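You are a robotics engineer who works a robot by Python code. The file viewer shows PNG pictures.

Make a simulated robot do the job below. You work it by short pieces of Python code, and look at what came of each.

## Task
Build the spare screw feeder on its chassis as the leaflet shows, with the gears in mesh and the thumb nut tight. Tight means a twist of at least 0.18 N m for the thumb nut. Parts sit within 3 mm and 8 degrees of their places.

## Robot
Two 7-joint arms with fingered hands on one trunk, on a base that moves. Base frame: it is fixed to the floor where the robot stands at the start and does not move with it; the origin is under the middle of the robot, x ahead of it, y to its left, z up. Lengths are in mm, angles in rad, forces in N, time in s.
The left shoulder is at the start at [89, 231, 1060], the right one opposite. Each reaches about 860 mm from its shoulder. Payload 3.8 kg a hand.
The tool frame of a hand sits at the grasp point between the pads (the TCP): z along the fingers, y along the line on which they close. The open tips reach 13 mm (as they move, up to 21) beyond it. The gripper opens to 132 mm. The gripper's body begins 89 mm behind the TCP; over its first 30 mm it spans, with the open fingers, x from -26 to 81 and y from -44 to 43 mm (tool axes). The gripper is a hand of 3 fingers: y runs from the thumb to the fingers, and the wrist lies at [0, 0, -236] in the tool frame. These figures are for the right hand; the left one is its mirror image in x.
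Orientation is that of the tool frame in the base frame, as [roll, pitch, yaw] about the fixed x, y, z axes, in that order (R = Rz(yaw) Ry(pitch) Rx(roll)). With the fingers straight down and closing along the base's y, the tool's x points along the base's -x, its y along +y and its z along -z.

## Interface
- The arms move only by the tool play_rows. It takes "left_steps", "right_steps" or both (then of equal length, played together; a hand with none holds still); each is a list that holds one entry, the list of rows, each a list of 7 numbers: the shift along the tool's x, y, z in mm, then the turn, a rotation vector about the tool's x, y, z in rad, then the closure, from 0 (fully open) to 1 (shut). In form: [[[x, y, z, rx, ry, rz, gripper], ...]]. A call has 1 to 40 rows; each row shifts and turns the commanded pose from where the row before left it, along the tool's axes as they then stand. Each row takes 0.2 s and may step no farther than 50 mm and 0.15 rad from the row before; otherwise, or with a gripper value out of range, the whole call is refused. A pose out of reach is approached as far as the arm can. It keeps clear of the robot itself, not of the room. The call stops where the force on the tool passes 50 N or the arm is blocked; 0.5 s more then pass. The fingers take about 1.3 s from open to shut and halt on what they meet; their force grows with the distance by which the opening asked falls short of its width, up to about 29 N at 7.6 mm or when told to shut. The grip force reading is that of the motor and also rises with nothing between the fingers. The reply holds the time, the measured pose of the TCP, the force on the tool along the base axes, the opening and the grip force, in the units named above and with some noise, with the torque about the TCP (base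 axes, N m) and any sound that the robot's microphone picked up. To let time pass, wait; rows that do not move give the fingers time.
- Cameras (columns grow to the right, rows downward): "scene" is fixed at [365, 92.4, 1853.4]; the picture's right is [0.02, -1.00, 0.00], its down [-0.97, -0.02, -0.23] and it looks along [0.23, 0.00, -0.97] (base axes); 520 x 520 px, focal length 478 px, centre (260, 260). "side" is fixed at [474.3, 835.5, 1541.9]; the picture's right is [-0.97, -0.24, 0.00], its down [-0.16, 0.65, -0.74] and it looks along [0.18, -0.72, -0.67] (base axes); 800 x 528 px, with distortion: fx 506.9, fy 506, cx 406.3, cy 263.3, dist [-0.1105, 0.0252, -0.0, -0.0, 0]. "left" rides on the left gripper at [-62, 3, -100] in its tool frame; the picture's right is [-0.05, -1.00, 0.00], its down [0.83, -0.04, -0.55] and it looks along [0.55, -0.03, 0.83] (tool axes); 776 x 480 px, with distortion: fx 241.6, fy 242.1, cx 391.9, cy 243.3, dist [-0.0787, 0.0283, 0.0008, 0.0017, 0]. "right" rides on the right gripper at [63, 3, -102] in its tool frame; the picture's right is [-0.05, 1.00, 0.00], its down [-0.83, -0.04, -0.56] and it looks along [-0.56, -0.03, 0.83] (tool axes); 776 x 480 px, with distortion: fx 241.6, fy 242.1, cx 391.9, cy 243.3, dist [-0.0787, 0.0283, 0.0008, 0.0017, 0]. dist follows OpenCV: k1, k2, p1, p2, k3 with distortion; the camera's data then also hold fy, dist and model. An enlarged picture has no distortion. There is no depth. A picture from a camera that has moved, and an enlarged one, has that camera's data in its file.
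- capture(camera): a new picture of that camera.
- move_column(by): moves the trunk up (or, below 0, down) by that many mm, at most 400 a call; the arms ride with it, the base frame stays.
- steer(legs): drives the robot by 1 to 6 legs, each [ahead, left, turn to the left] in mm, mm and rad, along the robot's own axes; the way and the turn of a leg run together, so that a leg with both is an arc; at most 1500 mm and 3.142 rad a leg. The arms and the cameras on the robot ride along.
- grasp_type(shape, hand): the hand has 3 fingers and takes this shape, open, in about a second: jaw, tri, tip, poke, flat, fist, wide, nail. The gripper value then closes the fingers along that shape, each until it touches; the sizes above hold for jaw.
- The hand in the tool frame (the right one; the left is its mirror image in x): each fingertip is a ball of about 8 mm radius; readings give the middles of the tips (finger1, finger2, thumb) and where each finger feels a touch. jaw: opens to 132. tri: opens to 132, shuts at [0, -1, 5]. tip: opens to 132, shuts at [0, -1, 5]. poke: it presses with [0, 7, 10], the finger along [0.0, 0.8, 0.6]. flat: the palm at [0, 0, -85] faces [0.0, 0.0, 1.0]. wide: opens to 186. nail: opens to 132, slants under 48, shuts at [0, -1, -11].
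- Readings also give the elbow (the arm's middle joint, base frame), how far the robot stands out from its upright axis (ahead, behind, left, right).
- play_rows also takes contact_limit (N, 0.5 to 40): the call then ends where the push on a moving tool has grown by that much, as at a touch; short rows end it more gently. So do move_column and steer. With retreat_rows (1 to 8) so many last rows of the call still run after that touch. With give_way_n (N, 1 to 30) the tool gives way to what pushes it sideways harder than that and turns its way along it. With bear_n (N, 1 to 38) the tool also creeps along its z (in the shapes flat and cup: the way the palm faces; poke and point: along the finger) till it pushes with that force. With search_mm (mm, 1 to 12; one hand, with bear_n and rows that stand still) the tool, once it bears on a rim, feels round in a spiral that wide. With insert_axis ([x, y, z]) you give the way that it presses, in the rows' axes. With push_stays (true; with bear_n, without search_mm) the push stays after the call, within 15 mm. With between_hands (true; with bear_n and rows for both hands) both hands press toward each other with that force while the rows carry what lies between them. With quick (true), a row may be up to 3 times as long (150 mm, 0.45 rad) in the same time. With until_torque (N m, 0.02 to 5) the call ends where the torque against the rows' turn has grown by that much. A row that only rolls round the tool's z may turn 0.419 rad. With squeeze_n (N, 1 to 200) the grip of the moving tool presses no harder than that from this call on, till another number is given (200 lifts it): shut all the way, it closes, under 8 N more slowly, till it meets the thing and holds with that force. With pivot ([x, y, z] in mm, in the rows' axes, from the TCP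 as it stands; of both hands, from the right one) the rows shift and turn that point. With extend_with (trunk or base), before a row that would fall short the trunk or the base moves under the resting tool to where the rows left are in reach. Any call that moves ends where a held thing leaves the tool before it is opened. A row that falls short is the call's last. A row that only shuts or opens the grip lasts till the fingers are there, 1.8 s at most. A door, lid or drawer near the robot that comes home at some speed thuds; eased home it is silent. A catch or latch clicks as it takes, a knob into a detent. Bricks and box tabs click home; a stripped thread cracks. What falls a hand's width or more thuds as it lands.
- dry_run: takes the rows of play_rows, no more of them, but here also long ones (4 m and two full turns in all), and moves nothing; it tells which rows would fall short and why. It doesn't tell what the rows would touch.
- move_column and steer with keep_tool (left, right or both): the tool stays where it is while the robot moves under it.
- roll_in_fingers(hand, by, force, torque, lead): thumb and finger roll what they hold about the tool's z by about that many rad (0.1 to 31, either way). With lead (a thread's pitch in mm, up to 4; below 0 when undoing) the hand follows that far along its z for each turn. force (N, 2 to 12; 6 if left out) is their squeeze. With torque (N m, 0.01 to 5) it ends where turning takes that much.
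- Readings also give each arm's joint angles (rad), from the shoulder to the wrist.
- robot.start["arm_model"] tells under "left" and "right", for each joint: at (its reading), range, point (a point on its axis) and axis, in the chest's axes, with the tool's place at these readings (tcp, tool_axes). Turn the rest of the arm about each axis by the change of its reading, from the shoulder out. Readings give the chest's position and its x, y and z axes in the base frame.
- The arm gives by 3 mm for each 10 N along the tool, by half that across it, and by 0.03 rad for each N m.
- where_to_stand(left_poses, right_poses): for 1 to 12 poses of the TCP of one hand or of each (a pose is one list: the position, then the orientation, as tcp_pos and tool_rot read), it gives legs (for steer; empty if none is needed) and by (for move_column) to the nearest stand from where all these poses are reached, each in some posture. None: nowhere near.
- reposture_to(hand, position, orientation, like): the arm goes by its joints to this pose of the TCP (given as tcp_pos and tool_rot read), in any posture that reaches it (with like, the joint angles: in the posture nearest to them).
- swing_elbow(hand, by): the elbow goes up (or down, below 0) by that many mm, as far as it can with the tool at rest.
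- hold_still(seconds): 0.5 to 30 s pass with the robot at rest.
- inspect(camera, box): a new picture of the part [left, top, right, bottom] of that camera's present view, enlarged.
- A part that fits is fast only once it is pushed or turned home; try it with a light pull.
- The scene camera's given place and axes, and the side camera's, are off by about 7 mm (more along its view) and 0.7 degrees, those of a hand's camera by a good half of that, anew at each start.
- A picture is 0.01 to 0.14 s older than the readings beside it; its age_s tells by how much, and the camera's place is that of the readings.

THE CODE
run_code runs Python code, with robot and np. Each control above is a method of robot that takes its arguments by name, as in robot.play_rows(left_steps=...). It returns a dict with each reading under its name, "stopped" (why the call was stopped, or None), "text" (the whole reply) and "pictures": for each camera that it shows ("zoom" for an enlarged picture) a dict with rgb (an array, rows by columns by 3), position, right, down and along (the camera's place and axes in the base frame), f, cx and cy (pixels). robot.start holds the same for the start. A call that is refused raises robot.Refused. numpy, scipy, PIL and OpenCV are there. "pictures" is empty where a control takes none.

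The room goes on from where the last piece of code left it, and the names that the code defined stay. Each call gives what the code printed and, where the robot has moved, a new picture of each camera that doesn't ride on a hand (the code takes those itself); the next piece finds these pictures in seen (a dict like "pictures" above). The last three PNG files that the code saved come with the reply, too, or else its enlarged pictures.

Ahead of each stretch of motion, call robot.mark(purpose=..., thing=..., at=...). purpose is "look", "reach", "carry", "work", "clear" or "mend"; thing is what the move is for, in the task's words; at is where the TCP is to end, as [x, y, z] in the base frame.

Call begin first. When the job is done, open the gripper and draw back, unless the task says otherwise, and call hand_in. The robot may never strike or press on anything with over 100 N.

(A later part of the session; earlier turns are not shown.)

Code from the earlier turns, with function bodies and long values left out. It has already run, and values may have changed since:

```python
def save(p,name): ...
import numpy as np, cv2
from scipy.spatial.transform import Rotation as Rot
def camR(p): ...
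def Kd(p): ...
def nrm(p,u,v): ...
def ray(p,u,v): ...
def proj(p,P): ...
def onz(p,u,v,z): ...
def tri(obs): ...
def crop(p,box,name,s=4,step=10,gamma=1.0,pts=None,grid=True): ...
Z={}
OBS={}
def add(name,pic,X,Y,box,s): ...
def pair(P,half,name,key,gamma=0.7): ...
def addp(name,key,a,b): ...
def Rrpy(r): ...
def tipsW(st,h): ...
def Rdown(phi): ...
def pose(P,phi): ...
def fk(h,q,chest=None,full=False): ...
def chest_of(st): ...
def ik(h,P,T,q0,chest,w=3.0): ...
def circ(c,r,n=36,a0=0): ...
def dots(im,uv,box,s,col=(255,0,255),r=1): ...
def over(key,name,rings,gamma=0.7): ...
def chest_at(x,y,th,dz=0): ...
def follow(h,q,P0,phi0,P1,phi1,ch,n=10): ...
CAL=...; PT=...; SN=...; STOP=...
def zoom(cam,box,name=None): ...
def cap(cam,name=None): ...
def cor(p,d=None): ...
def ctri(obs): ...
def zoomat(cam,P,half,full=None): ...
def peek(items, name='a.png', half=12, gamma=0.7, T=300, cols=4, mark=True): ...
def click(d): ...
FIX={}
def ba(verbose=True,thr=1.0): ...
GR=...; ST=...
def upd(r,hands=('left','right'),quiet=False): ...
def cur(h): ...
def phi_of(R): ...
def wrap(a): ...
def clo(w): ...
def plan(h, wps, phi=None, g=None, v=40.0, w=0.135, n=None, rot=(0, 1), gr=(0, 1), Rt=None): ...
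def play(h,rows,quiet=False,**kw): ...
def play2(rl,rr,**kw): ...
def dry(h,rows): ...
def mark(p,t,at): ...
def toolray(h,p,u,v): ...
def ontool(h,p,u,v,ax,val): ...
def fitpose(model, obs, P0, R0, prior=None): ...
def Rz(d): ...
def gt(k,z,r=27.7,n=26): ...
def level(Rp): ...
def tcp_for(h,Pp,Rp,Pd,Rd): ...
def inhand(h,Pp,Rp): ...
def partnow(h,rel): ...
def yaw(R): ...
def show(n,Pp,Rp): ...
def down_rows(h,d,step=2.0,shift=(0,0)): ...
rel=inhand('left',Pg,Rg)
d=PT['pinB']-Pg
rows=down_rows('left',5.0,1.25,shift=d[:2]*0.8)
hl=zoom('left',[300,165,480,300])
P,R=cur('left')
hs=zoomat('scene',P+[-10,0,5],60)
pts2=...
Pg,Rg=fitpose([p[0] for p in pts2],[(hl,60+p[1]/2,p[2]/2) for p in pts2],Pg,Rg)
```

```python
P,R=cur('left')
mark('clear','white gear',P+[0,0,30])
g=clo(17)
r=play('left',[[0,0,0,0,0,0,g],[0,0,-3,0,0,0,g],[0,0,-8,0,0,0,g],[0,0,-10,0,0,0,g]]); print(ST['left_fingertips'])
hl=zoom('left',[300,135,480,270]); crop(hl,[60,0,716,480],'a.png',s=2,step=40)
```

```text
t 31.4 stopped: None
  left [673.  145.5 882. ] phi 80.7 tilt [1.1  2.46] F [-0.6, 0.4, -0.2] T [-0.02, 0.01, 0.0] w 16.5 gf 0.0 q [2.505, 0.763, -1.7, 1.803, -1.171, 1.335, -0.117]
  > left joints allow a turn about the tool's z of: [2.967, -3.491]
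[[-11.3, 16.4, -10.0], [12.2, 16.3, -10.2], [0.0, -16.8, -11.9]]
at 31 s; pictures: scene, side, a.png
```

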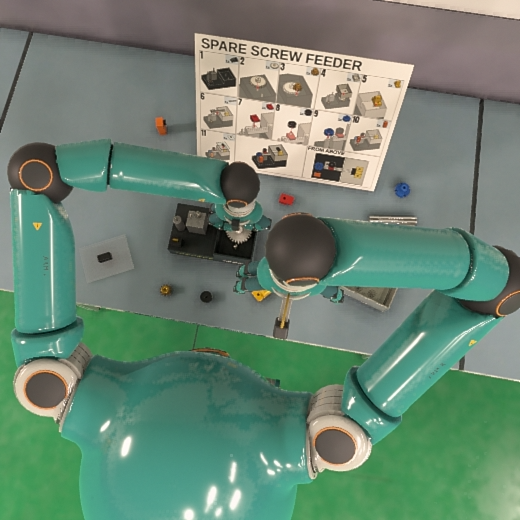

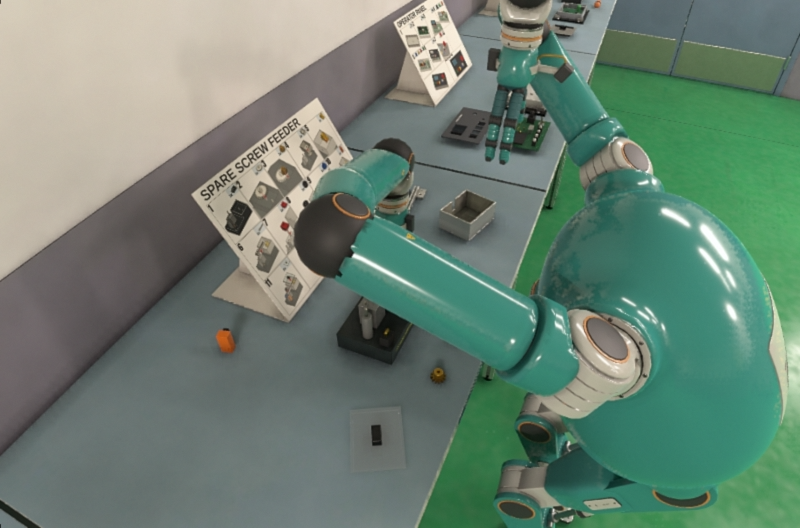

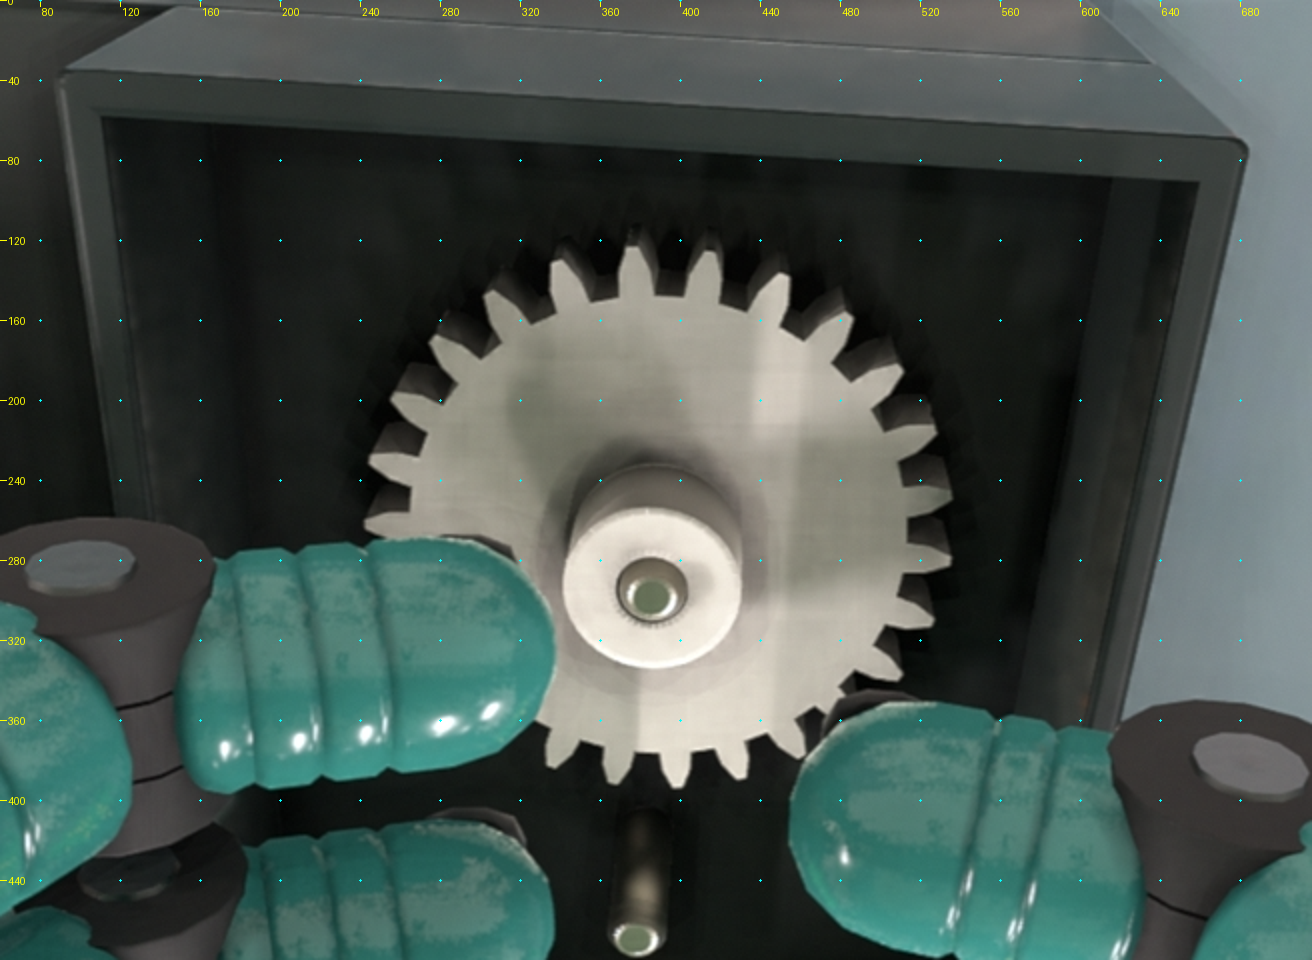

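```python
def L2(X,Y): return (hl,60+X/2,Y/2)
OBS['pinS'].append(L2(635,940)); OBS['pinB'].append(L2(651,597)); OBS['w_bl'].append(L2(57,69)); OBS['w_br'].append(L2(1250,140)); ba(False)
tips={-6:(365,523),-5:(370,459),-4:(391,396),-3:(431,339),-2:(487,292),-1:(556,261),0:(632,247),1:(711,251),2:(786,274),3:(851,314),4:(902,368),5:(936,431),6:(951,498),7:(950,562),8:(932,623),9:(899,678),12:(741,778),13:(678,787),14:(613,783),15:(552,766)}
Pg,Rg=fitpose([gt(k,8) for k in tips]+[[0,0,18]],[L2(*tips[k]) for k in tips]+[L2(652,590)],PT['pinB']-[0,0,20],Rz(-4))
show('gear',Pg,Rg); print(PT['pinB'],PT['pinS'])
d=PT['pinS']-PT['pinB']; a_line=np.degrees(np.arctan2(d[1],d[0])); print('line',a_line,np.linalg.norm(d))
GEARYAW=yaw(Rg); ph=((a_line-GEARYAW)/(360/26))%1; print('line is at',ph,'pitches ccw from a big tooth')
p=cor(Z['pinion_d']); c=PT['pinion']
for X,Y in [(815,375),(862,466),(956,520),(1078,527),(1185,497),(1249,420),(1262,335),(829,280)]:
    q=onz(p,225+(X-700)/2 if False else 225+(X-700)/2,95+Y/2,c[2]-10); v=q-c; a=np.degrees(np.arctan2(v[1],v[0])); print(np.hypot(*v[:2]).round(1),a.round(1),(a%30).round(1))
```

```text
fit errs [0.1  0.07 0.11 0.12 0.1  0.03 0.03 0.07 0.14 0.14 0.08 0.09 0.22 0.09 0.08 0.12 0.04 0.06 0.02 0.16 0.13] sd [0.17 0.08 0.31 0.41 0.36 0.13]
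gear [671.68 147.72 839.95] tilt [-0.42  0.32] yaw -2.4
[671.92 147.6  859.82] [633.84 153.82 859.8 ]
line 170.7150438352533 38.58843688136985
line is at 0.5003167582922305 pitches ccw from a big tooth
13.8 20.5 20.5
13.8 50.2 20.2
13.3 78.9 18.9
12.7 111.5 21.5
13.3 142.0 22.0
13.4 172.1 22.1
13.6 -161.0 19.0
13.7 -9.1 20.9
at 31 s; pictures: none, as the robot has not moved
```

```python
pn=PT['pinion'].copy(); print(pn); R=Rdown(81); tgt=pn-R@np.array([0,1.5,0])
rows,P=plan('left',[[650,158,925],[570,240,935],np.r_[tgt[:2],865],np.r_[tgt[:2],835]],phi=81,g=clo(27)); dry('left',rows); print(len(rows))
rows2,P=plan('left',[[650,158,925],[570,240,935],np.r_[tgt[:2],865],np.r_[tgt[:2],805]],phi=81,g=clo(27)); dry('left',rows2); print(P)
```

```text
[544.76 309.54 817.97]
dry: left hand would fall short: row 9, 10, 11 (row 9: joint 4, 6 at its end (1 is at the shoulder); short by 32.0 mm and 0.0 rad; another posture of the arm reaches the last pose; with extend_with the robot looks for a place from which the rows are in reach)
left fingertips at the last pose, as now bent (base frame): [[558.0, 322.0, 846.0], [534.0, 326.0, 847.0], [541.0, 292.0, 847.0]]
11
dry: left hand would fall short: row 9, 10, 11 (row 9: joint 1, 4 at its end (1 is at the shoulder); short by 37.0 mm and 0.0 rad; another posture of the arm reaches the last pose; with extend_with the robot looks for a place from which the rows are in reach)
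left fingertips at the last pose, as now bent (base frame): [[558.0, 323.0, 816.0], [534.0, 326.0, 817.0], [541.0, 292.0, 818.0]]
[[673.   145.5  882.  ]
 [671.24 145.82 887.94]
 [664.97 148.57 905.22]
 [646.94 160.05 925.98]
 [618.71 183.64 931.21]
 [592.57 209.98 933.86]
 [570.21 239.6  935.  ]
 [556.94 270.64 920.81]
 [548.36 295.67 894.82]
 [544.53 308.06 860.82]
 [544.53 308.06 829.81]
 [544.53 308.06 811.2 ]
 [544.53 308.06 805.  ]]
at 31 s; pictures: scene, side
```

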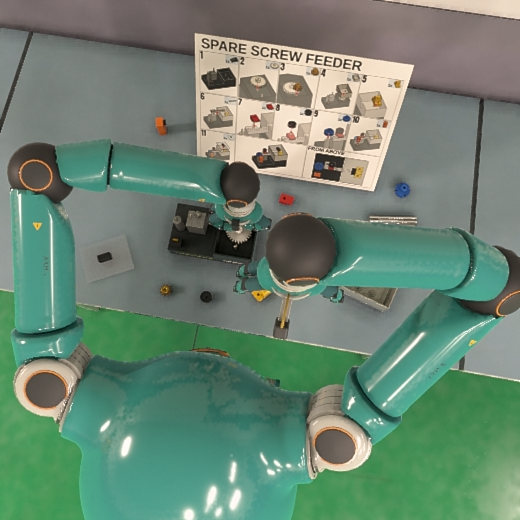

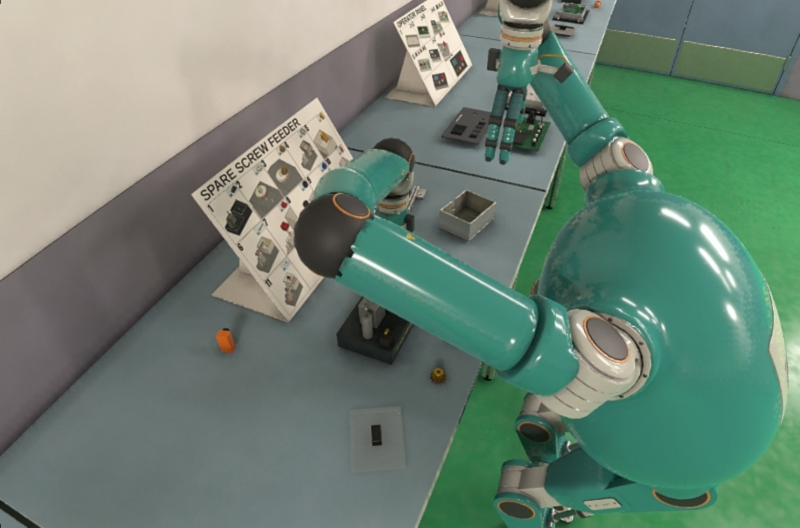

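```python
mark('reach','brass pinion',np.r_[tgt[:2],850])
r=upd(robot.grasp_type(shape='nail',hand='right'),('right',)); GR['right']=0.
rl,_=plan('left',[[700,170,940],[770,280,965],[830,420,960]],phi=150,g=clo(45),v=36,rot=(0.15,1))
rr,Pr=plan('right',[[515,170,1040],[540,285,940],np.r_[tgt[:2],850]],phi=81,g=clo(27),v=36)
rr=[[0.]*7]*3+rr
n=max(len(rl),len(rr)); print(len(rl),len(rr))
print(robot.dry_run(left_steps=[rl+[[0.]*6+[rl[-1][6]]]*(n-len(rl))],right_steps=[rr+[[0.]*6+[rr[-1][6]]]*(n-len(rr))])['text'])
```

```text
t 32.3 stopped: None
  right [ 491.    55.8 1147.2] phi 80.9 tilt [0.01 0.09] F [0.0, 0.4, -0.5] T [-0.03, 0.02, 0.0] w 131.8 gf 0.0 q [2.604, 1.105, -0.867, 1.958, 2.482, -2.012, 0.225]
14 19
every row is in reach
left fingertips at the last pose, as now bent (base frame): [[820.0, 439.0, 973.0], [808.0, 418.0, 974.0], [843.0, 412.0, 975.0]]
right fingertips at the last pose, as now bent (base frame): [[543.0, 382.0, 845.0], [567.0, 378.0, 845.0], [531.0, 233.0, 846.0]]
at 32 s; pictures: scene, side
```

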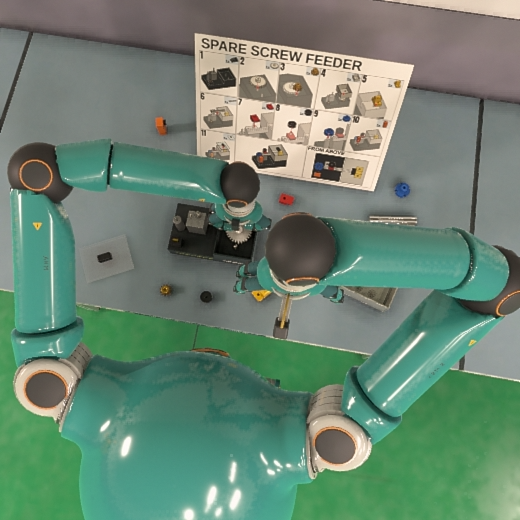

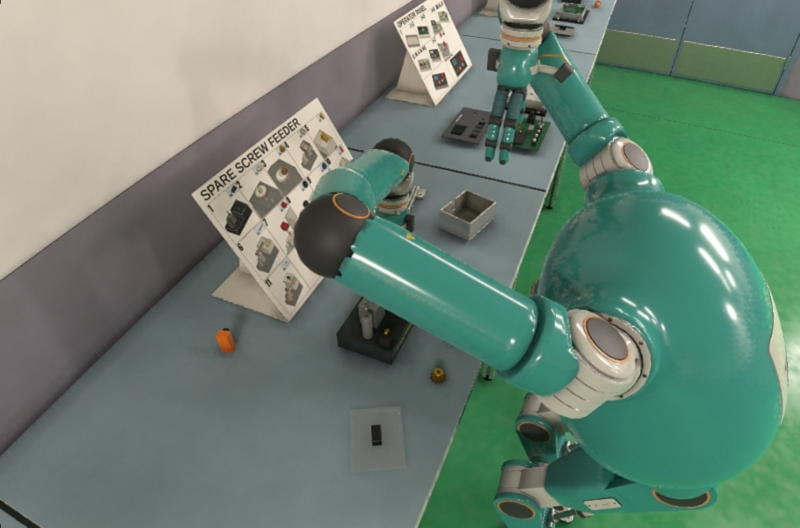

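```python
r=play2(rl,rr); print(ST['right_fingertips'])
for k in ['pinB']: pass
hr=zoom('right',[230,130,560,380]); crop(hr,[0,0,776,480],'b.png',s=1.6,step=40,pts=proj(cor(hr),tipsW(ST,'right')))
peek([('right',k) for k in ['pinion','bt_fl','bb_fl','post','stud','tab','l2']]+[('left',k) for k in ['pinB','pinS','stud','post','w_br']],half=10,T=250,cols=6)
cap('left','c.png');
```

```text
t 36.5 stopped: None
  left [827.7 419.5 964.6] phi 150.0 tilt [0.13 0.52] F [0.1, -0.2, -1.1] T [0.01, -0.02, 0.03] w 42.6 gf 0.1 q [2.562, 1.356, -1.873, 1.522, -1.134, 1.562, 0.244]
  right [541.8 307.7 849.5] phi 80.9 tilt [0.01 0.09] F [-0.3, -0.3, 0.7] T [0.02, -0.03, 0.02] w 31.3 gf 2.3 q [2.365, 0.312, -1.4, 1.845, 1.784, -1.415, 0.456]
  > left joints allow a turn about the tool's z of: [3.316, -2.967]
  > right joints allow a turn about the tool's z of: [2.793, -3.491]
[[12.0, 22.9, -11.2], [-12.4, 23.1, -10.3], [0.1, -25.4, -12.4]]
out of view right post
out of view right stud
at 36 s; pictures: scene, side, b.png, a.png, c.png
```

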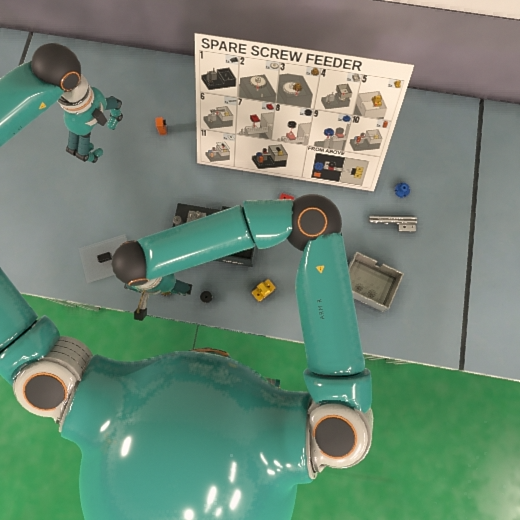

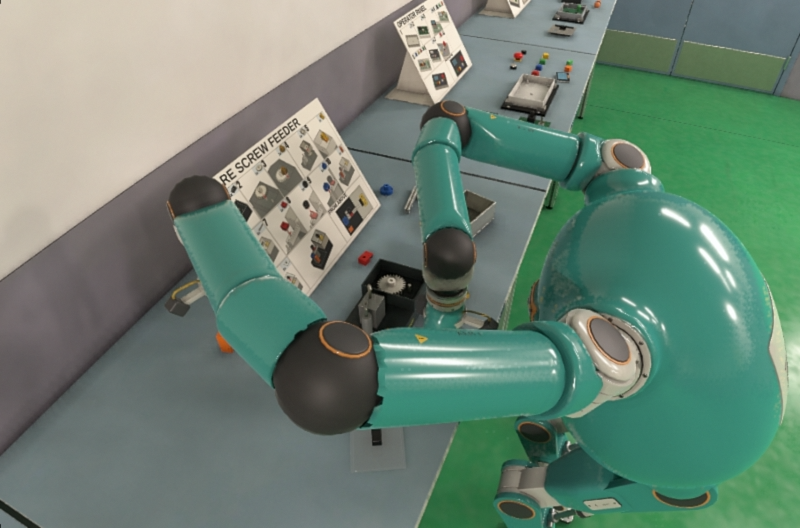

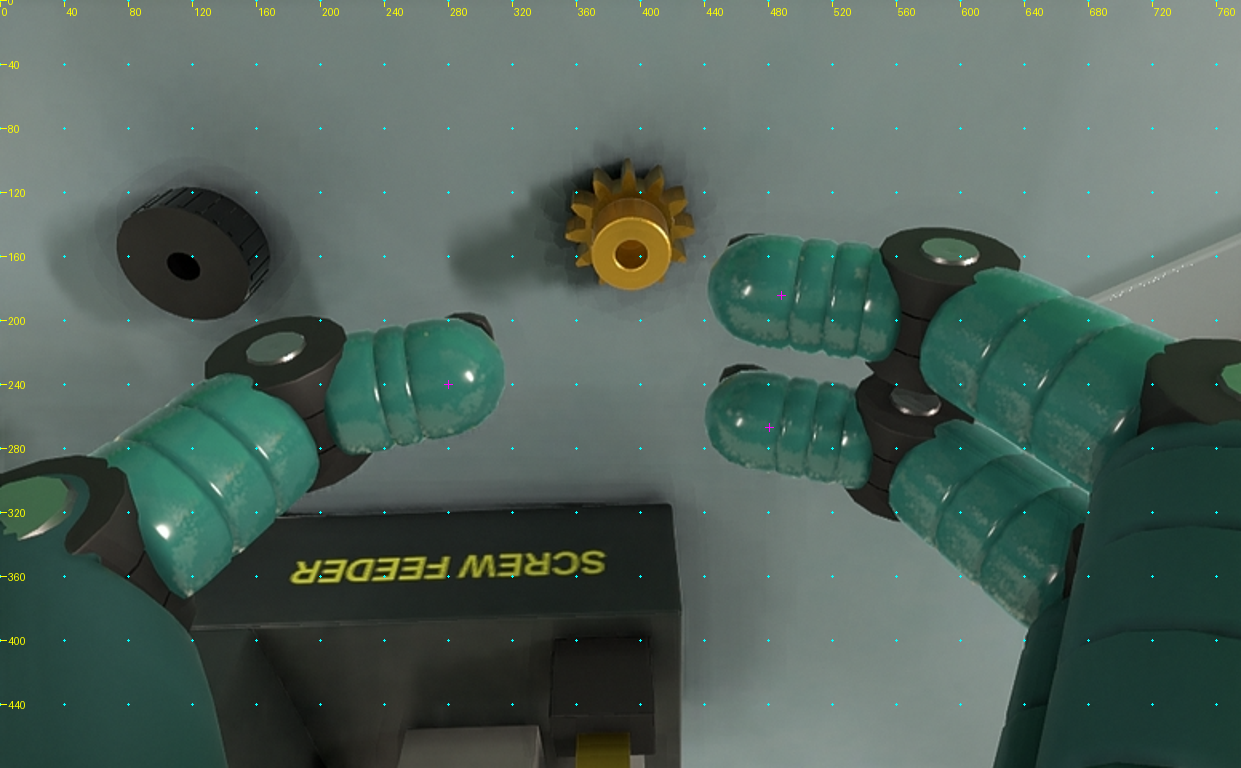

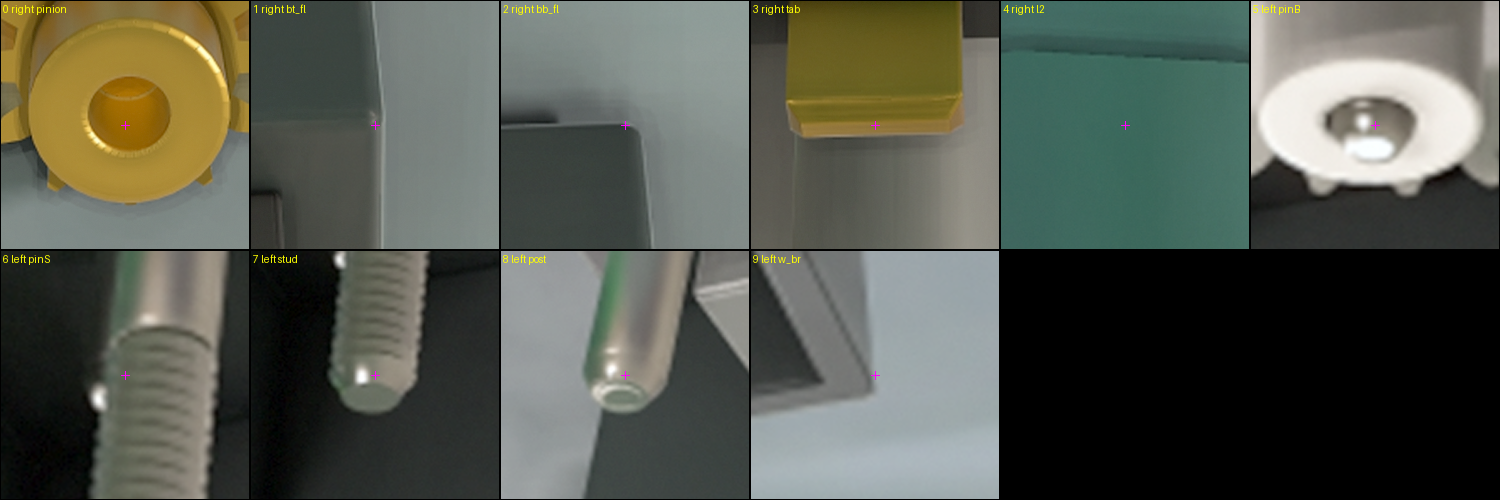

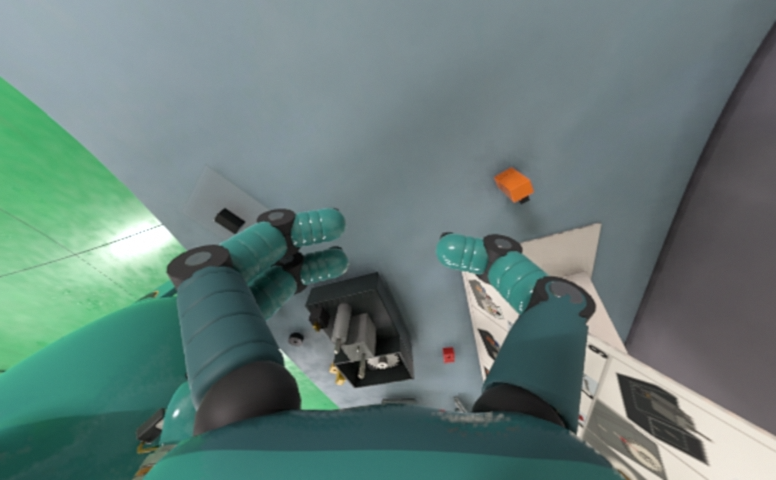

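```python
click({0:(129,114),1:(380,119),2:(638,125),3:(878,126),5:(1369,147),7:(372,398),8:(622,397),9:(874,392)})
OBS['nut'].append((hr,183/1.6,266/1.6))
ba()
pn=PT['pinion'].copy(); R=Rdown(81)
def snoff(h,P):
    # where the arm truly is minus where it reads, at this stop (from the fit)
    d=SN.get((h,STOP[0]),np.zeros(6)); p=cap(h); R=camR(p); X=(np.array(P)-p['position'])@R
    return R@(d[:3]+np.cross(d[3:],X))
off=snoff('right',pn); print(pn,off)
tgt=pn-off-R@np.array([0,1.5,0])
rows,P=plan('right',[np.r_[tgt[:2],810]],phi=81,g=clo(23),v=14)
r=play('right',rows); print(ST['right_fingertips'])
hr=zoom('right',[290,170,490,310]); crop(hr,[0,0,776,480],'a.png',s=1.6,step=40,pts=proj(cor(hr),tipsW(ST,'right')))
```

```text
scene [ 1.86 -0.26 -0.41 -0.22 -5.92  4.15]
side [ 3.49 -2.53  3.03  0.42 -0.58  3.02]
left [ -0.5   -0.18 -11.94  -0.53   4.06   3.32]
right [ 0.08 -0.49  5.5   2.19  1.   -1.72]
rms 0.16 big: []
stop noise max [0.52 0.59 0.42 1.85 1.7  1.13]
[544.81 309.19 818.04] [ 0.37 -0.37 -0.22]
t 37.8 stopped: None
  right [544.8 308.5 810.2] phi 80.9 tilt [0.01 0.09] F [0.2, 0.0, 0.1] T [0.04, -0.03, 0.03] w 23.2 gf 0.1 q [2.304, 0.281, -1.463, 1.84, 1.703, -1.372, 0.464]
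  > right joints allow a turn about the tool's z of: [2.967, -3.316]
[[12.0, 19.3, -10.5], [-12.1, 20.4, -11.2], [-0.2, -20.6, -11.5]]
at 38 s; pictures: scene, side, a.png
```

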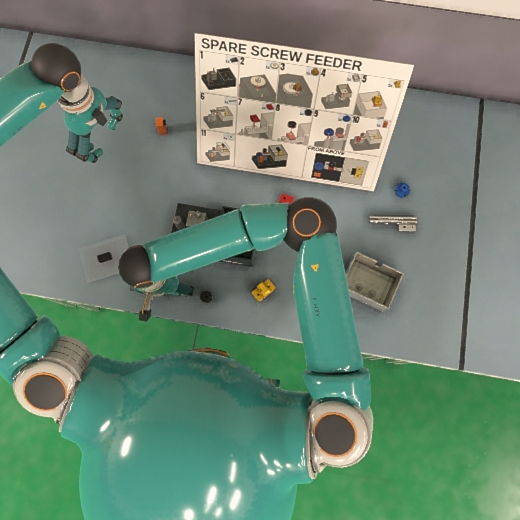

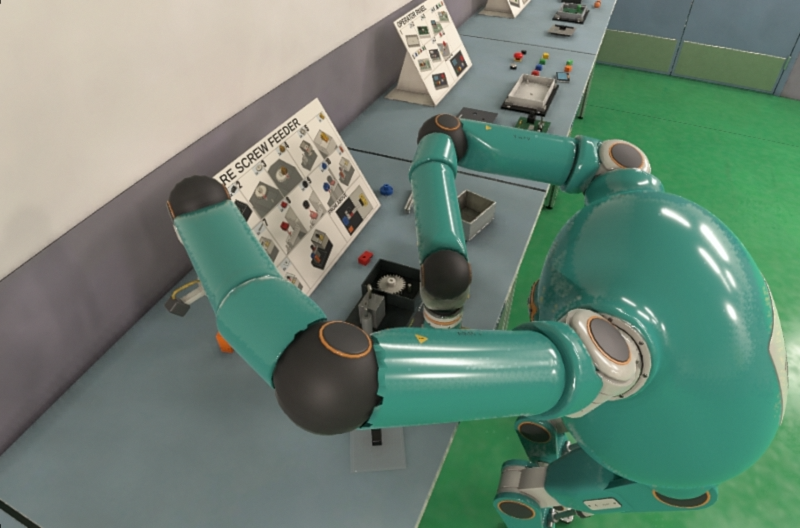

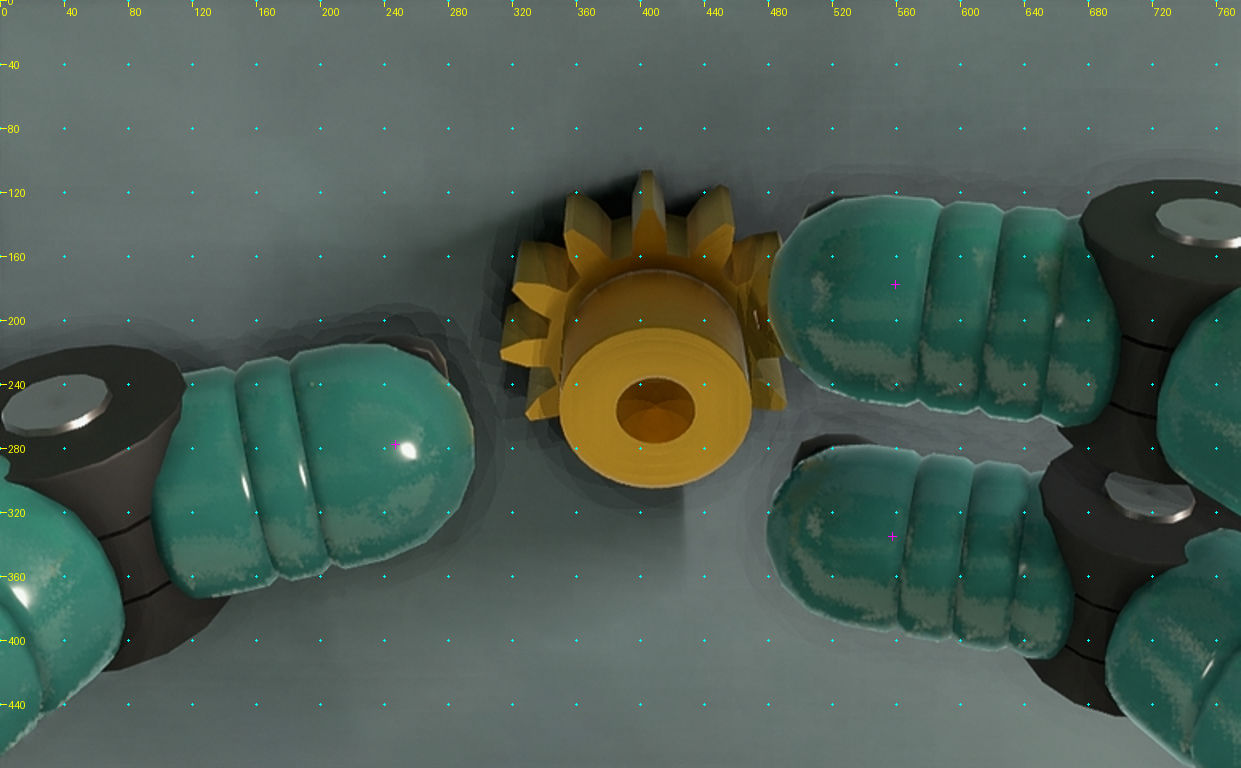

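```python
T=tipsW(ST,'right')
for i,(X,Y) in enumerate([(877,297),(865,536),(361,455)]):
    FIX['nr%d'%i]=(T[i],0.8); OBS['nr%d'%i]=[(hr,X/1.6,Y/1.6)]
OBS['pinion'].append((hr,656/1.6,410/1.6)); ba()
P,R=cur('right'); off=snoff('right',PT['pinion']); c=R.T@(PT['pinion']-off-P); print('hub top in tool',c)
mark('reach','brass pinion',np.r_[tgt[:2],806])
g=clo(16)
r=play('right',[[c[0],c[1]-1.2,1.5,0,0,0,g],[0,0,1.0,0,0,0,g]]+[[0,0,0,0,0,0,g]]*1); print(ST['right_fingertips'])
r=play('right',[[0,0,0,0,0,0,g]]*4,bear_n=2); print(ST['right_fingertips'])
hr=zoom('right',[290,170,490,310],'a.png')
```

```text
scene [ 0.61 -0.03  0.19 -0.1  -5.82  5.66]
side [ 2.41 -1.86  2.82  0.17  0.3   4.24]
left [ -1.19  -0.26 -11.66  -0.17   3.09   3.95]
right [ 1.49 -0.91  5.73  2.08  0.55 -0.45]
rms 0.2 big: [('nr1', 'right', 22, 1.0), ('nr2', 'right', 22, 1.2)]
stop noise max [0.5  0.79 0.42 1.73 1.83 1.37]
hub top in tool [-0.01  1.76 -7.7 ]
t 38.8 stopped: None
  right [545.9 307.8 807.4] phi 80.9 tilt [0.01 0.09] F [0.6, -0.3, -0.2] T [0.0, 0.0, 0.01] w 15.1 gf 0.2 q [2.3, 0.281, -1.466, 1.838, 1.698, -1.37, 0.463]
  > right joints allow a turn about the tool's z of: [2.618, -3.316]
[[12.2, 16.5, -10.8], [-12.7, 16.2, -10.4], [0.3, -16.0, -12.0]]
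t 39.9 stopped: None
  right [547.  308.1 804.6] phi 80.9 tilt [0.01 0.09] F [0.6, -0.5, 0.1] T [-0.01, 0.03, -0.02] w 15.1 gf 0.1 q [2.295, 0.279, -1.471, 1.838, 1.693, -1.367, 0.463]
  > left_mean force: [-0.06, -0.12, -0.18]
  > right_mean force: [-0.06, 0.39, 0.12]
  > right joints allow a turn about the tool's z of: [2.967, -3.316]
[[12.2, 16.5, -10.8], [-12.7, 16.2, -10.4], [-0.1, -16.5, -11.3]]
at 40 s; pictures: scene, side, a.png
```

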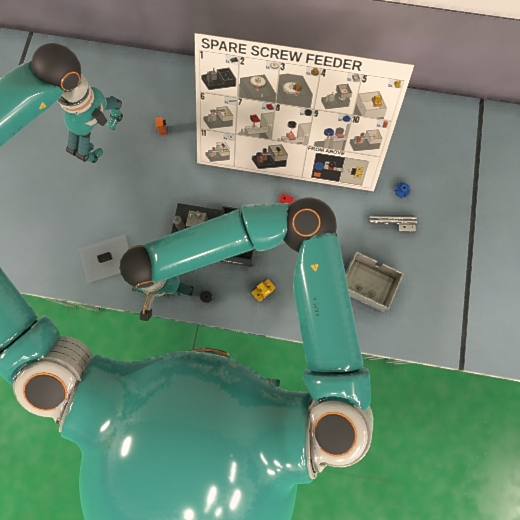

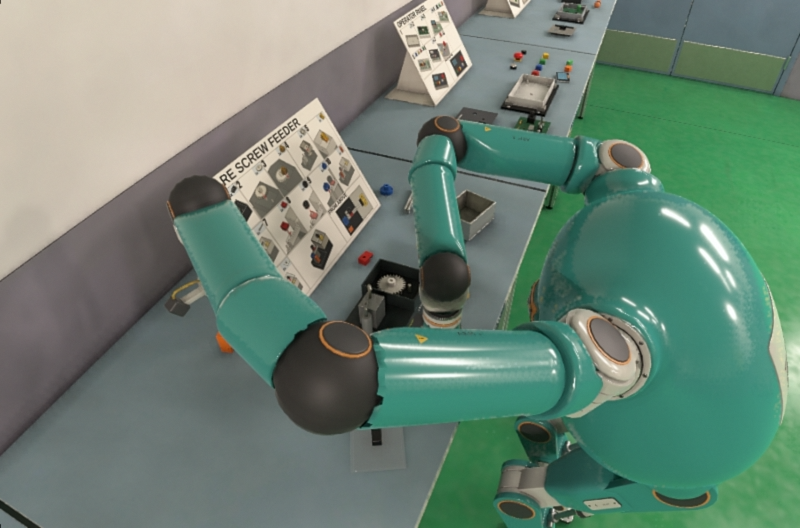

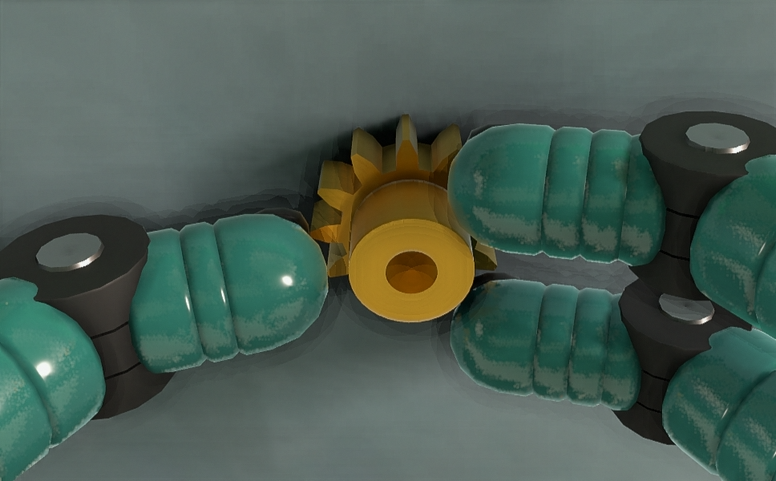

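```python
P,R=cur('right'); c=ontool('right',hr,412,272,2,P[2]-818.0); print(c)
r=play('right',[[c[0]*0.8,0.5,-1.4,0,0,0,g],[0,0,0,0,0,0,g]]); print(ST['right_fingertips'])
hr=zoom('right',[290,170,490,310],'a.png')
```

```text
[  2.29   2.63 -13.4 ]
t 40.7 stopped: None
  right [542.6 307.  806.3] phi 80.9 tilt [0.01 0.09] F [0.1, -0.9, -0.3] T [0.03, -0.04, 0.02] w 15.1 gf 0.0 q [2.299, 0.276, -1.466, 1.841, 1.695, -1.368, 0.469]
  > right joints allow a turn about the tool's z of: [2.967, -3.491]
[[12.2, 16.5, -10.8], [-12.7, 16.2, -10.4], [-0.1, -16.5, -11.3]]
at 41 s; pictures: scene, side, a.png
```

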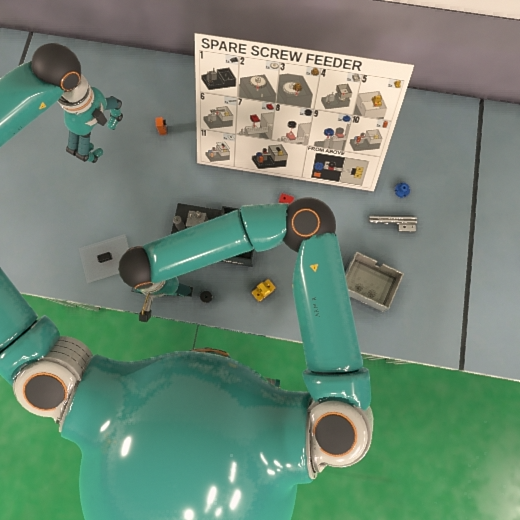

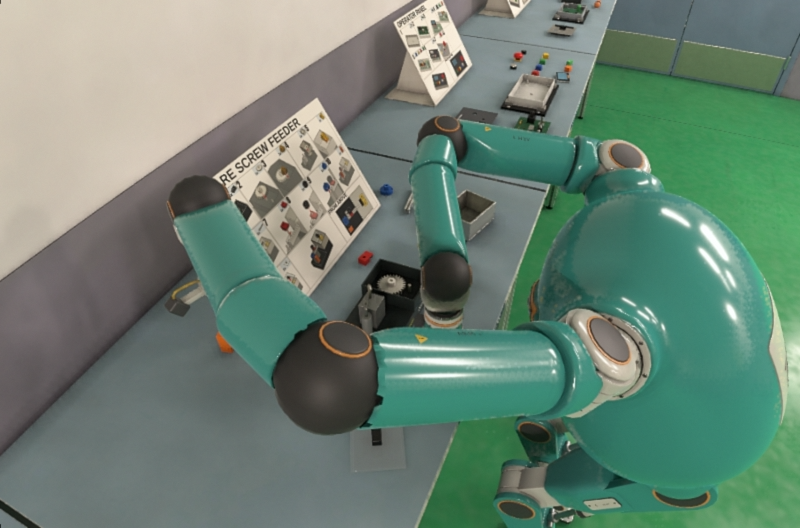

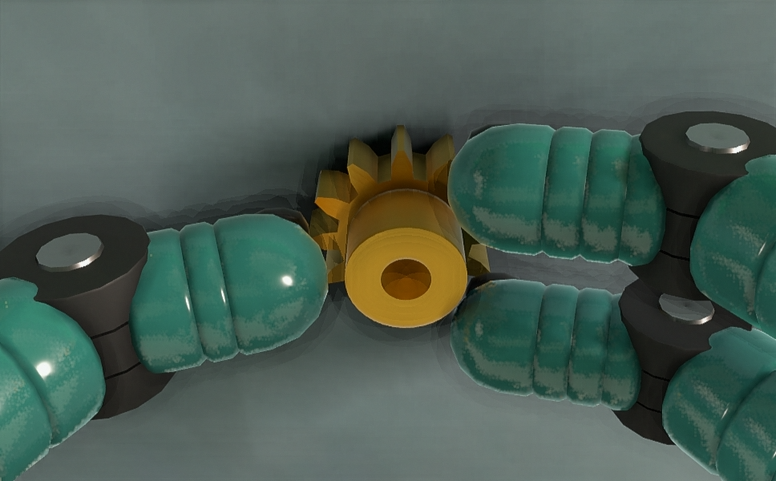

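```python
P,R=cur('right')
for z in [-11.7,-12.0,-12.5]: print(ontool('right',hr,406,279,2,z))
c=ontool('right',hr,406,279,2,-11.9)
if abs(c[0])<1.3:
    r=play('right',[[0,0,0,0,0,0,1.0]]*5,squeeze_n=8); print(ST['right_fingertips'])
hr=zoom('right',[290,170,490,310],'a.png')
```

```text
[ -1.66   5.11 -11.7 ]
[ -1.45   5.12 -12.  ]
[ -1.09   5.13 -12.5 ]
at 41 s; pictures: a.png
```

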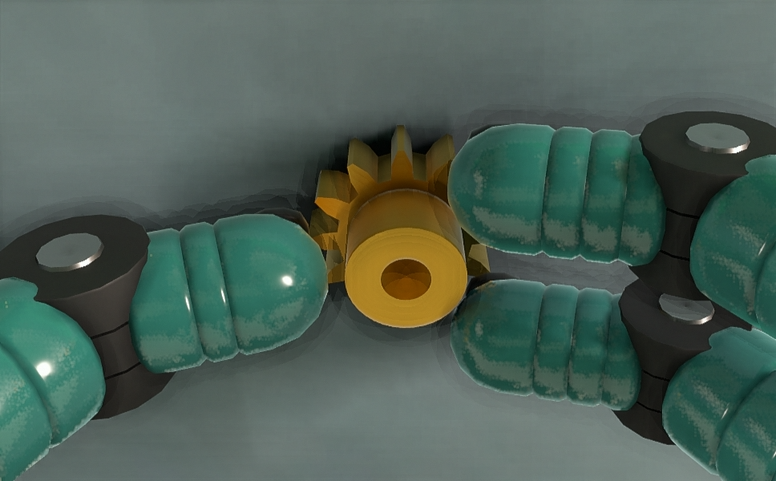

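```python
MNT={}
for h in ['left','right']:
    p=robot.start['pictures'][h]; P=np.array(robot.start[h+'_tcp_pos']); R=Rrpy(robot.start[h+'_tool_rot'])
    MNT[h]=(R.T@(p['position']-P),R.T@camR(p)); print(h,MNT[h][0],MNT[h][1].T.round(4).tolist())
def toolof(p):
    t,M=MNT[p['cam']]; R=camR(p)@M.T; return np.array(p['position'])-R@t,R
for i in range(3):
    p=cap('right'); P,R=toolof(p); print(P,phi_of(R),np.degrees(R[:2,2]),p['age_s'])
print(cur('right')[0],toolof(hr)[0], toolof(cap('left'))[0],cur('left')[0])
for k in ['pinB','pinS','stud','pinion']:
    for p,u,v in OBS[k]:
        if p['cam'] in MNT: print(k,p['cam'],p['stop'],toolof(p)[0])
```

```text
left [-61.01   1.78 -99.3 ] [[-0.0487, -0.9988, -0.0025], [0.8305, -0.0391, -0.5557], [0.5549, -0.0291, 0.8314]]
right [  62.1     1.9  -102.56] [[-0.0503, 0.9987, -0.0012], [-0.8314, -0.0425, -0.554], [-0.5534, -0.0268, 0.8325]]
[542.97 310.35 807.15] 80.78961925890205 [ 0.1  -0.02] 0.041
[542.97 310.35 807.15] 80.78961925890205 [ 0.1  -0.02] 0.041
[542.97 310.35 807.15] 80.78961925890205 [ 0.1  -0.02] 0.041
[542.6 307.  806.3] [542.97 310.35 807.15] [825.67 420.63 964.25] [827.6 419.4 964.6]
pinB right 0 [ 280.8 -117.4 1147.1]
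pinB left 1 [ 697.91  415.24 1145.93]
pinB right 1 [ 489.87   56.41 1146.49]
pinB left 3 [790.78 408.91 873.56]
pinB left 19 [673.26 146.25 882.58]
pinB left 21 [825.77 420.63 964.16]
pinS right 0 [ 280.8 -117.4 1147.1]
pinS left 1 [ 697.91  415.24 1145.93]
pinS right 1 [ 489.87   56.41 1146.49]
pinS left 16 [672.47 146.93 867.51]
pinS left 18 [671.95 147.56 862.16]
pinS left 19 [673.26 146.25 882.58]
stud left 1 [ 697.91  415.24 1145.93]
stud left 3 [790.78 408.91 873.56]
stud left 15 [670.99 149.74 889.15]
stud left 16 [672.47 146.93 867.51]
stud left 18 [671.95 147.56 862.16]
stud left 21 [825.77 420.63 964.16]
pinion left 0 [ 428.7  271.5 1146.6]
pinion left 1 [ 697.91  415.24 1145.93]
pinion right 21 [540.92 307.44 848.56]
pinion right 22 [544.15 308.22 810.44]
at 41 s; pictures: none, as the robot has not moved
```

```python
MNT['left']=(np.array([-62,3,-100.]),MNT['left'][1]); MNT['right']=(np.array([63,3,-102.]),MNT['right'][1])
src=open('lib3.py').read()
src=src.replace("for p,u,v in OBS[k] if p['cam'] in('left','right')})","for p,u,v in OBS[k] if p['cam'] in('left','right') and p['stop']>=0})").replace("if r[1]['cam'] in('left','right') else -1","if r[1]['cam'] in('left','right') and r[1]['stop']>=0 else -1").replace("ps=np.array([.8,.8,.8,2.5,2.5,2.5])","ps=np.array([1,1,1,2.,2.,2.])")
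open('lib3.py','w').write(src); exec(src)
lib6=r'''
def toolof(p):
    t,M=MNT[p['cam']]; R=camR(p)@M.T; return np.array(p['position'])-R@t,R
def truetool(p): return toolof(cor(p,SN.get((p['cam'],p['stop']),np.zeros(6))))
def toolray(h,p,u,v):
    P,R=toolof(p); o,r=ray(cor(p,CAL[h]),u,v); return R.T@(o-P),R.T@r
def toolproj(p,X):
    P,R=toolof(p); return proj(cor(p,CAL[p['cam']]),np.atleast_2d(X)@R.T+P)
def fixtip(name,p,tip,u,v,s=0.6):
    q=dict(p,stop=-1); P,R=toolof(q); FIX[name]=(P+R@np.array(tip),s); OBS[name]=[(q,u,v)]
def raw(h): return np.array(ST[h+'_tcp_pos'],float),Rrpy(ST[h+'_tool_rot'])
if 'EST' not in globals(): EST={h:[*raw(h),np.ones(3)] for h in ('left','right')}
def cur(h): return EST[h][0].copy(),EST[h][1].copy()
def kal(h,rows=None,loose=False,big=False):
    P,R,V=EST[h]; P=P.copy(); V=V.copy(); d=0
    for r in rows or []:
        P=P+R@np.array(r[:3]); R=R@Rot.from_rotvec(r[3:6]).as_matrix(); d+=np.linalg.norm(r[:3])+100*np.linalg.norm(r[3:6])
    if d>0: V+=(0.25+0.005*d)**2
    if loose: V+=[0.1,0.1,400]
    if big: V+=1e4
    Pr,Rr=raw(h); Pp,Rp=toolof(cap(h)); M=(Pr+Pp)/2
    V=V+np.where(np.abs(M-P)>3*np.sqrt(V+0.5),25,0)
    if d>0 or loose or big:
        K=V/(V+0.6); P=P+K*(M-P); V=V*(1-K)
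    Rm=Rot.from_matrix([Rr,Rp]).mean().as_matrix()
    EST[h]=[P,Rm,V]
def camfix(h):
    P,R=truetool(cap(h)); EST[h]=[P,R,np.ones(3)*0.05]; return P,R
def report(r,hands):
    print('t',ST['clock'],'stopped:',r['stopped'])
    for h in hands:
        P,R=cur(h); print(' ',h,P,'raw',ST[h+'_tcp_pos'],'phi %.1f tilt'%phi_of(R),np.degrees(R[:2,2]),'F',ST[h+'_force'],'T',ST[h+'_ft_torque'],'w',ST[h+'_grip_width'],'gf',ST[h+'_grasp_force'],'\n   q',ST[h+'_joint angles'],'tips',ST[h+'_fingertips'])
    std=set(robot.start.keys())
    for line in r['text'].split('\n'):
        if line.split(':')[0] not in std and line!=r['stopped'] and 'joints allow' not in line: print('  >',line)
def play(h,rows,**kw):
    r=robot.play_rows(**{h+'_steps':[rows]},**kw); GR[h]=rows[-1][6]; upd(r,quiet=True)
    kal(h,rows,loose=bool(r['stopped']) or 'bear_n' in kw,big=('search_mm' in kw or 'give_way_n' in kw or (bool(r['stopped']) and sum(np.hypot(x[0],x[1]) for x in rows)>4))); report(r,(h,)); return r
def pad(rl,rr):
    n=max(len(rl),len(rr)); return rl+[[0.]*6+[rl[-1][6]]]*(n-len(rl)), rr+[[0.]*6+[rr[-1][6]]]*(n-len(rr))
def play2(rl,rr,**kw):
    rl,rr=pad(rl,rr); r=robot.play_rows(left_steps=[rl],right_steps=[rr],**kw); GR['left']=rl[-1][6]; GR['right']=rr[-1][6]; upd(r,quiet=True)
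    kal('left',rl,big=bool(r['stopped'])); kal('right',rr,big=bool(r['stopped'])); report(r,('left','right')); return r
def shape(h,s):
    r=robot.grasp_type(shape=s,hand=h); GR[h]=0.; upd(r,quiet=True); kal(h); report(r,(h,))
'''
open('lib6.py','w').write(lib6); exec(lib6)
for i,tp in enumerate([[-12.3,21.5,-11.4],[12.0,21.4,-11.0],[0.3,-23.0,-11.5]]):
    p,u,v=OBS['nl%d'%i][0]; fixtip('nl%d'%i,p,tp,u,v)
for i,tp in enumerate([[12.0,19.3,-10.5],[-12.1,20.4,-11.2],[-0.2,-20.6,-11.5]]):
    p,u,v=OBS['nr%d'%i][0]; fixtip('nr%d'%i,p,tp,u,v,0.8)
ABSZ[:]=[('gear',817.5,0.5)]
OBS['pinion'].append((hr,406,279))
ba(); P,R=camfix('right'); print(P,'hub in tool',R.T@(PT['pinion']-P))
for k in ['pinion','pinB','pinS','stud']: print(k,PT[k])
crop(hr,[0,0,776,480],'a.png',s=1.5,step=40,pts=toolproj(hr,ST['right_fingertips']));
```

```text
scene [ 1.38 -0.21 -0.27 -0.15 -5.69  4.92]
side [ 2.93 -2.38  3.07  0.48 -0.07  3.64]
left [ -0.38  -0.12 -11.98  -0.45   3.38   3.71]
right [ 0.57 -0.42  5.5   2.21  0.73 -1.07]
rms 0.19 big: []
stop noise max [1.21 0.84 0.51 1.33 1.43 1.18]
[543.39 307.89 807.67] hub in tool [ -1.37   1.82 -10.46]
pinion [545.02 309.47 818.14]
pinB [672.07 147.6  859.91]
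pinS [634.04 153.82 859.86]
stud [688.5  229.83 919.75]
at 41 s; pictures: a.png
```

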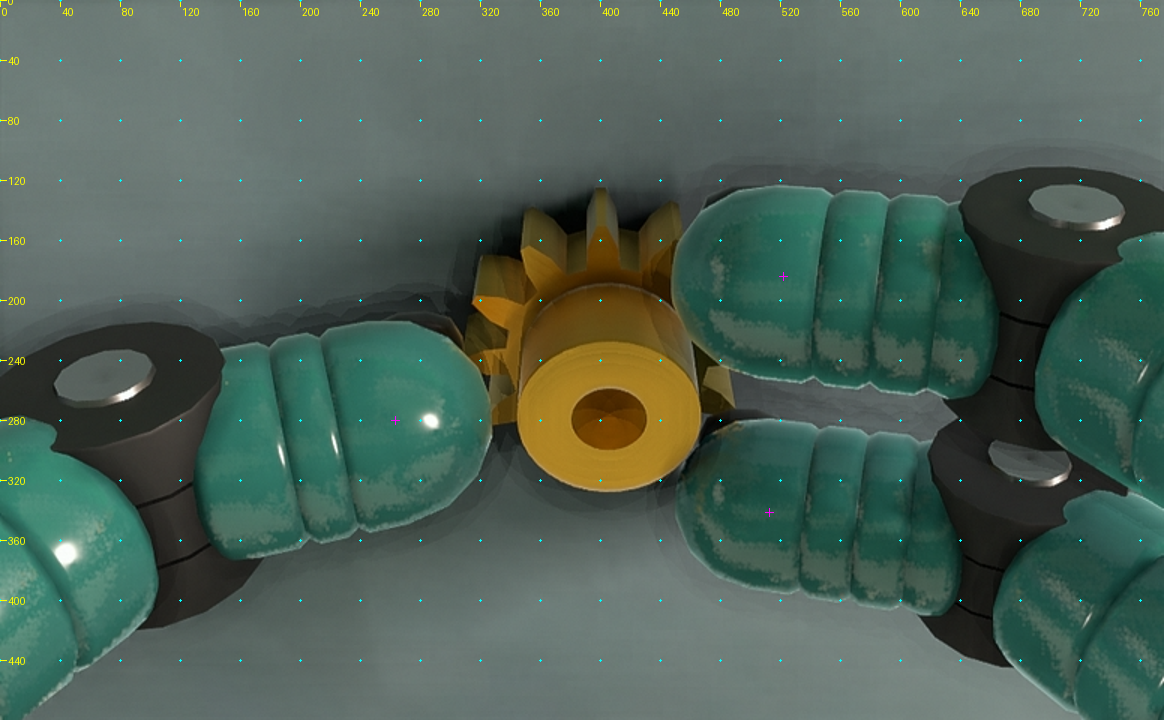

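```python
def pt(k,z,r=13.65): a=k*np.pi/6; return [r*np.cos(a),r*np.sin(a),z]
# tooth 0 points to the camera (heading about 171 deg)
def H(X,Y): return (hr,X/1.5,Y/1.5)
pp=[(pt(0,0),601,187),(pt(0,8),602,224),(pt(1,0),529,208),(pt(1,8),523,250),(pt(-1,0),675,202),(pt(2,0),481,257),(pt(2,8),472,301),(pt(-4,8),734,404),([0,0,18],609,418)]
Pp,Rp=fitpose([p[0] for p in pp],[H(*p[1:]) for p in pp],PT['pinion']-[0,0,18],Rz(171),prior=[5,5,5,0.002,0.002,0.2]); show('pinion',Pp,Rp)
P,R=cur('right'); print(R.T@(Pp+[0,0,18]-P))
for z in [-10.5,-12,-13.5]:
    a=ontool('right',hr,517/1.5,420/1.5,2,z+0.4); b=ontool('right',hr,701/1.5,412/1.5,2,z+0.4); print(z,np.linalg.norm(a-b),(a+b)/2)
q=[o for o in OBS['pinion'] if o[0]['cam']=='side'][0][0]
a=onz(cor(q),225+(914-700)/2,95+252/2,817.7); b=onz(cor(q),225+(1181-700)/2,95+262/2,817.7); print('hub dia by side cam',np.linalg.norm(a-b))
```

```text
fit errs [0.15 0.19 0.06 0.24 0.24 0.13 0.3  0.45 0.09] sd [0.37 0.12 0.7  0.11 0.11 0.44]
pinion [545.03 309.65 800.02] tilt [ 0.02 -0.  ] yaw 171.5
[ -1.35   1.99 -10.35]
-10.5 16.084525463860412 [ -1.37   1.9  -10.1 ]
-12 15.80749232304795 [ -0.31   1.93 -11.6 ]
-13.5 15.530459182235486 [  0.75   1.95 -13.1 ]
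hub dia by side cam 16.0446103959261
at 41 s; pictures: none, as the robot has not moved
```

```python
g=clo(13)
r=play('right',[[-1.1,0.5,1.4,0,0,0,GR['right']]]+[[0,0,0,0,0,0,GR['right']]]*3,bear_n=1.5)
hr=zoom('right',[290,170,490,310],'a.png')
a=ontool('right',hr,406,279,2,-12); print(a)
```

```text
t 41.7 stopped: None
  right [544.63 308.54 804.5 ] raw [545.2, 309.3, 803.7] phi 80.9 tilt [0.16 0.09] F [0.0, 0.0, 2.5] T [-0.02, 0.0, 0.01] w 15.2 gf 0.0 
   q [2.295, 0.274, -1.47, 1.834, 1.691, -1.367, 0.466] tips [[12.2, 16.5, -10.8], [-12.7, 16.2, -10.4], [-0.1, -16.5, -11.3]]
  > left_mean force: [-0.15, 0.11, 0.06]
  > right_mean force: [0.21, 0.11, 2.03]
  > right_touch: [-, [-7.5, 11.3, -3.5], [0.2, -10.9, -2.8]]
[ -0.29   1.94 -12.  ]
at 42 s; pictures: scene, side, a.png
```

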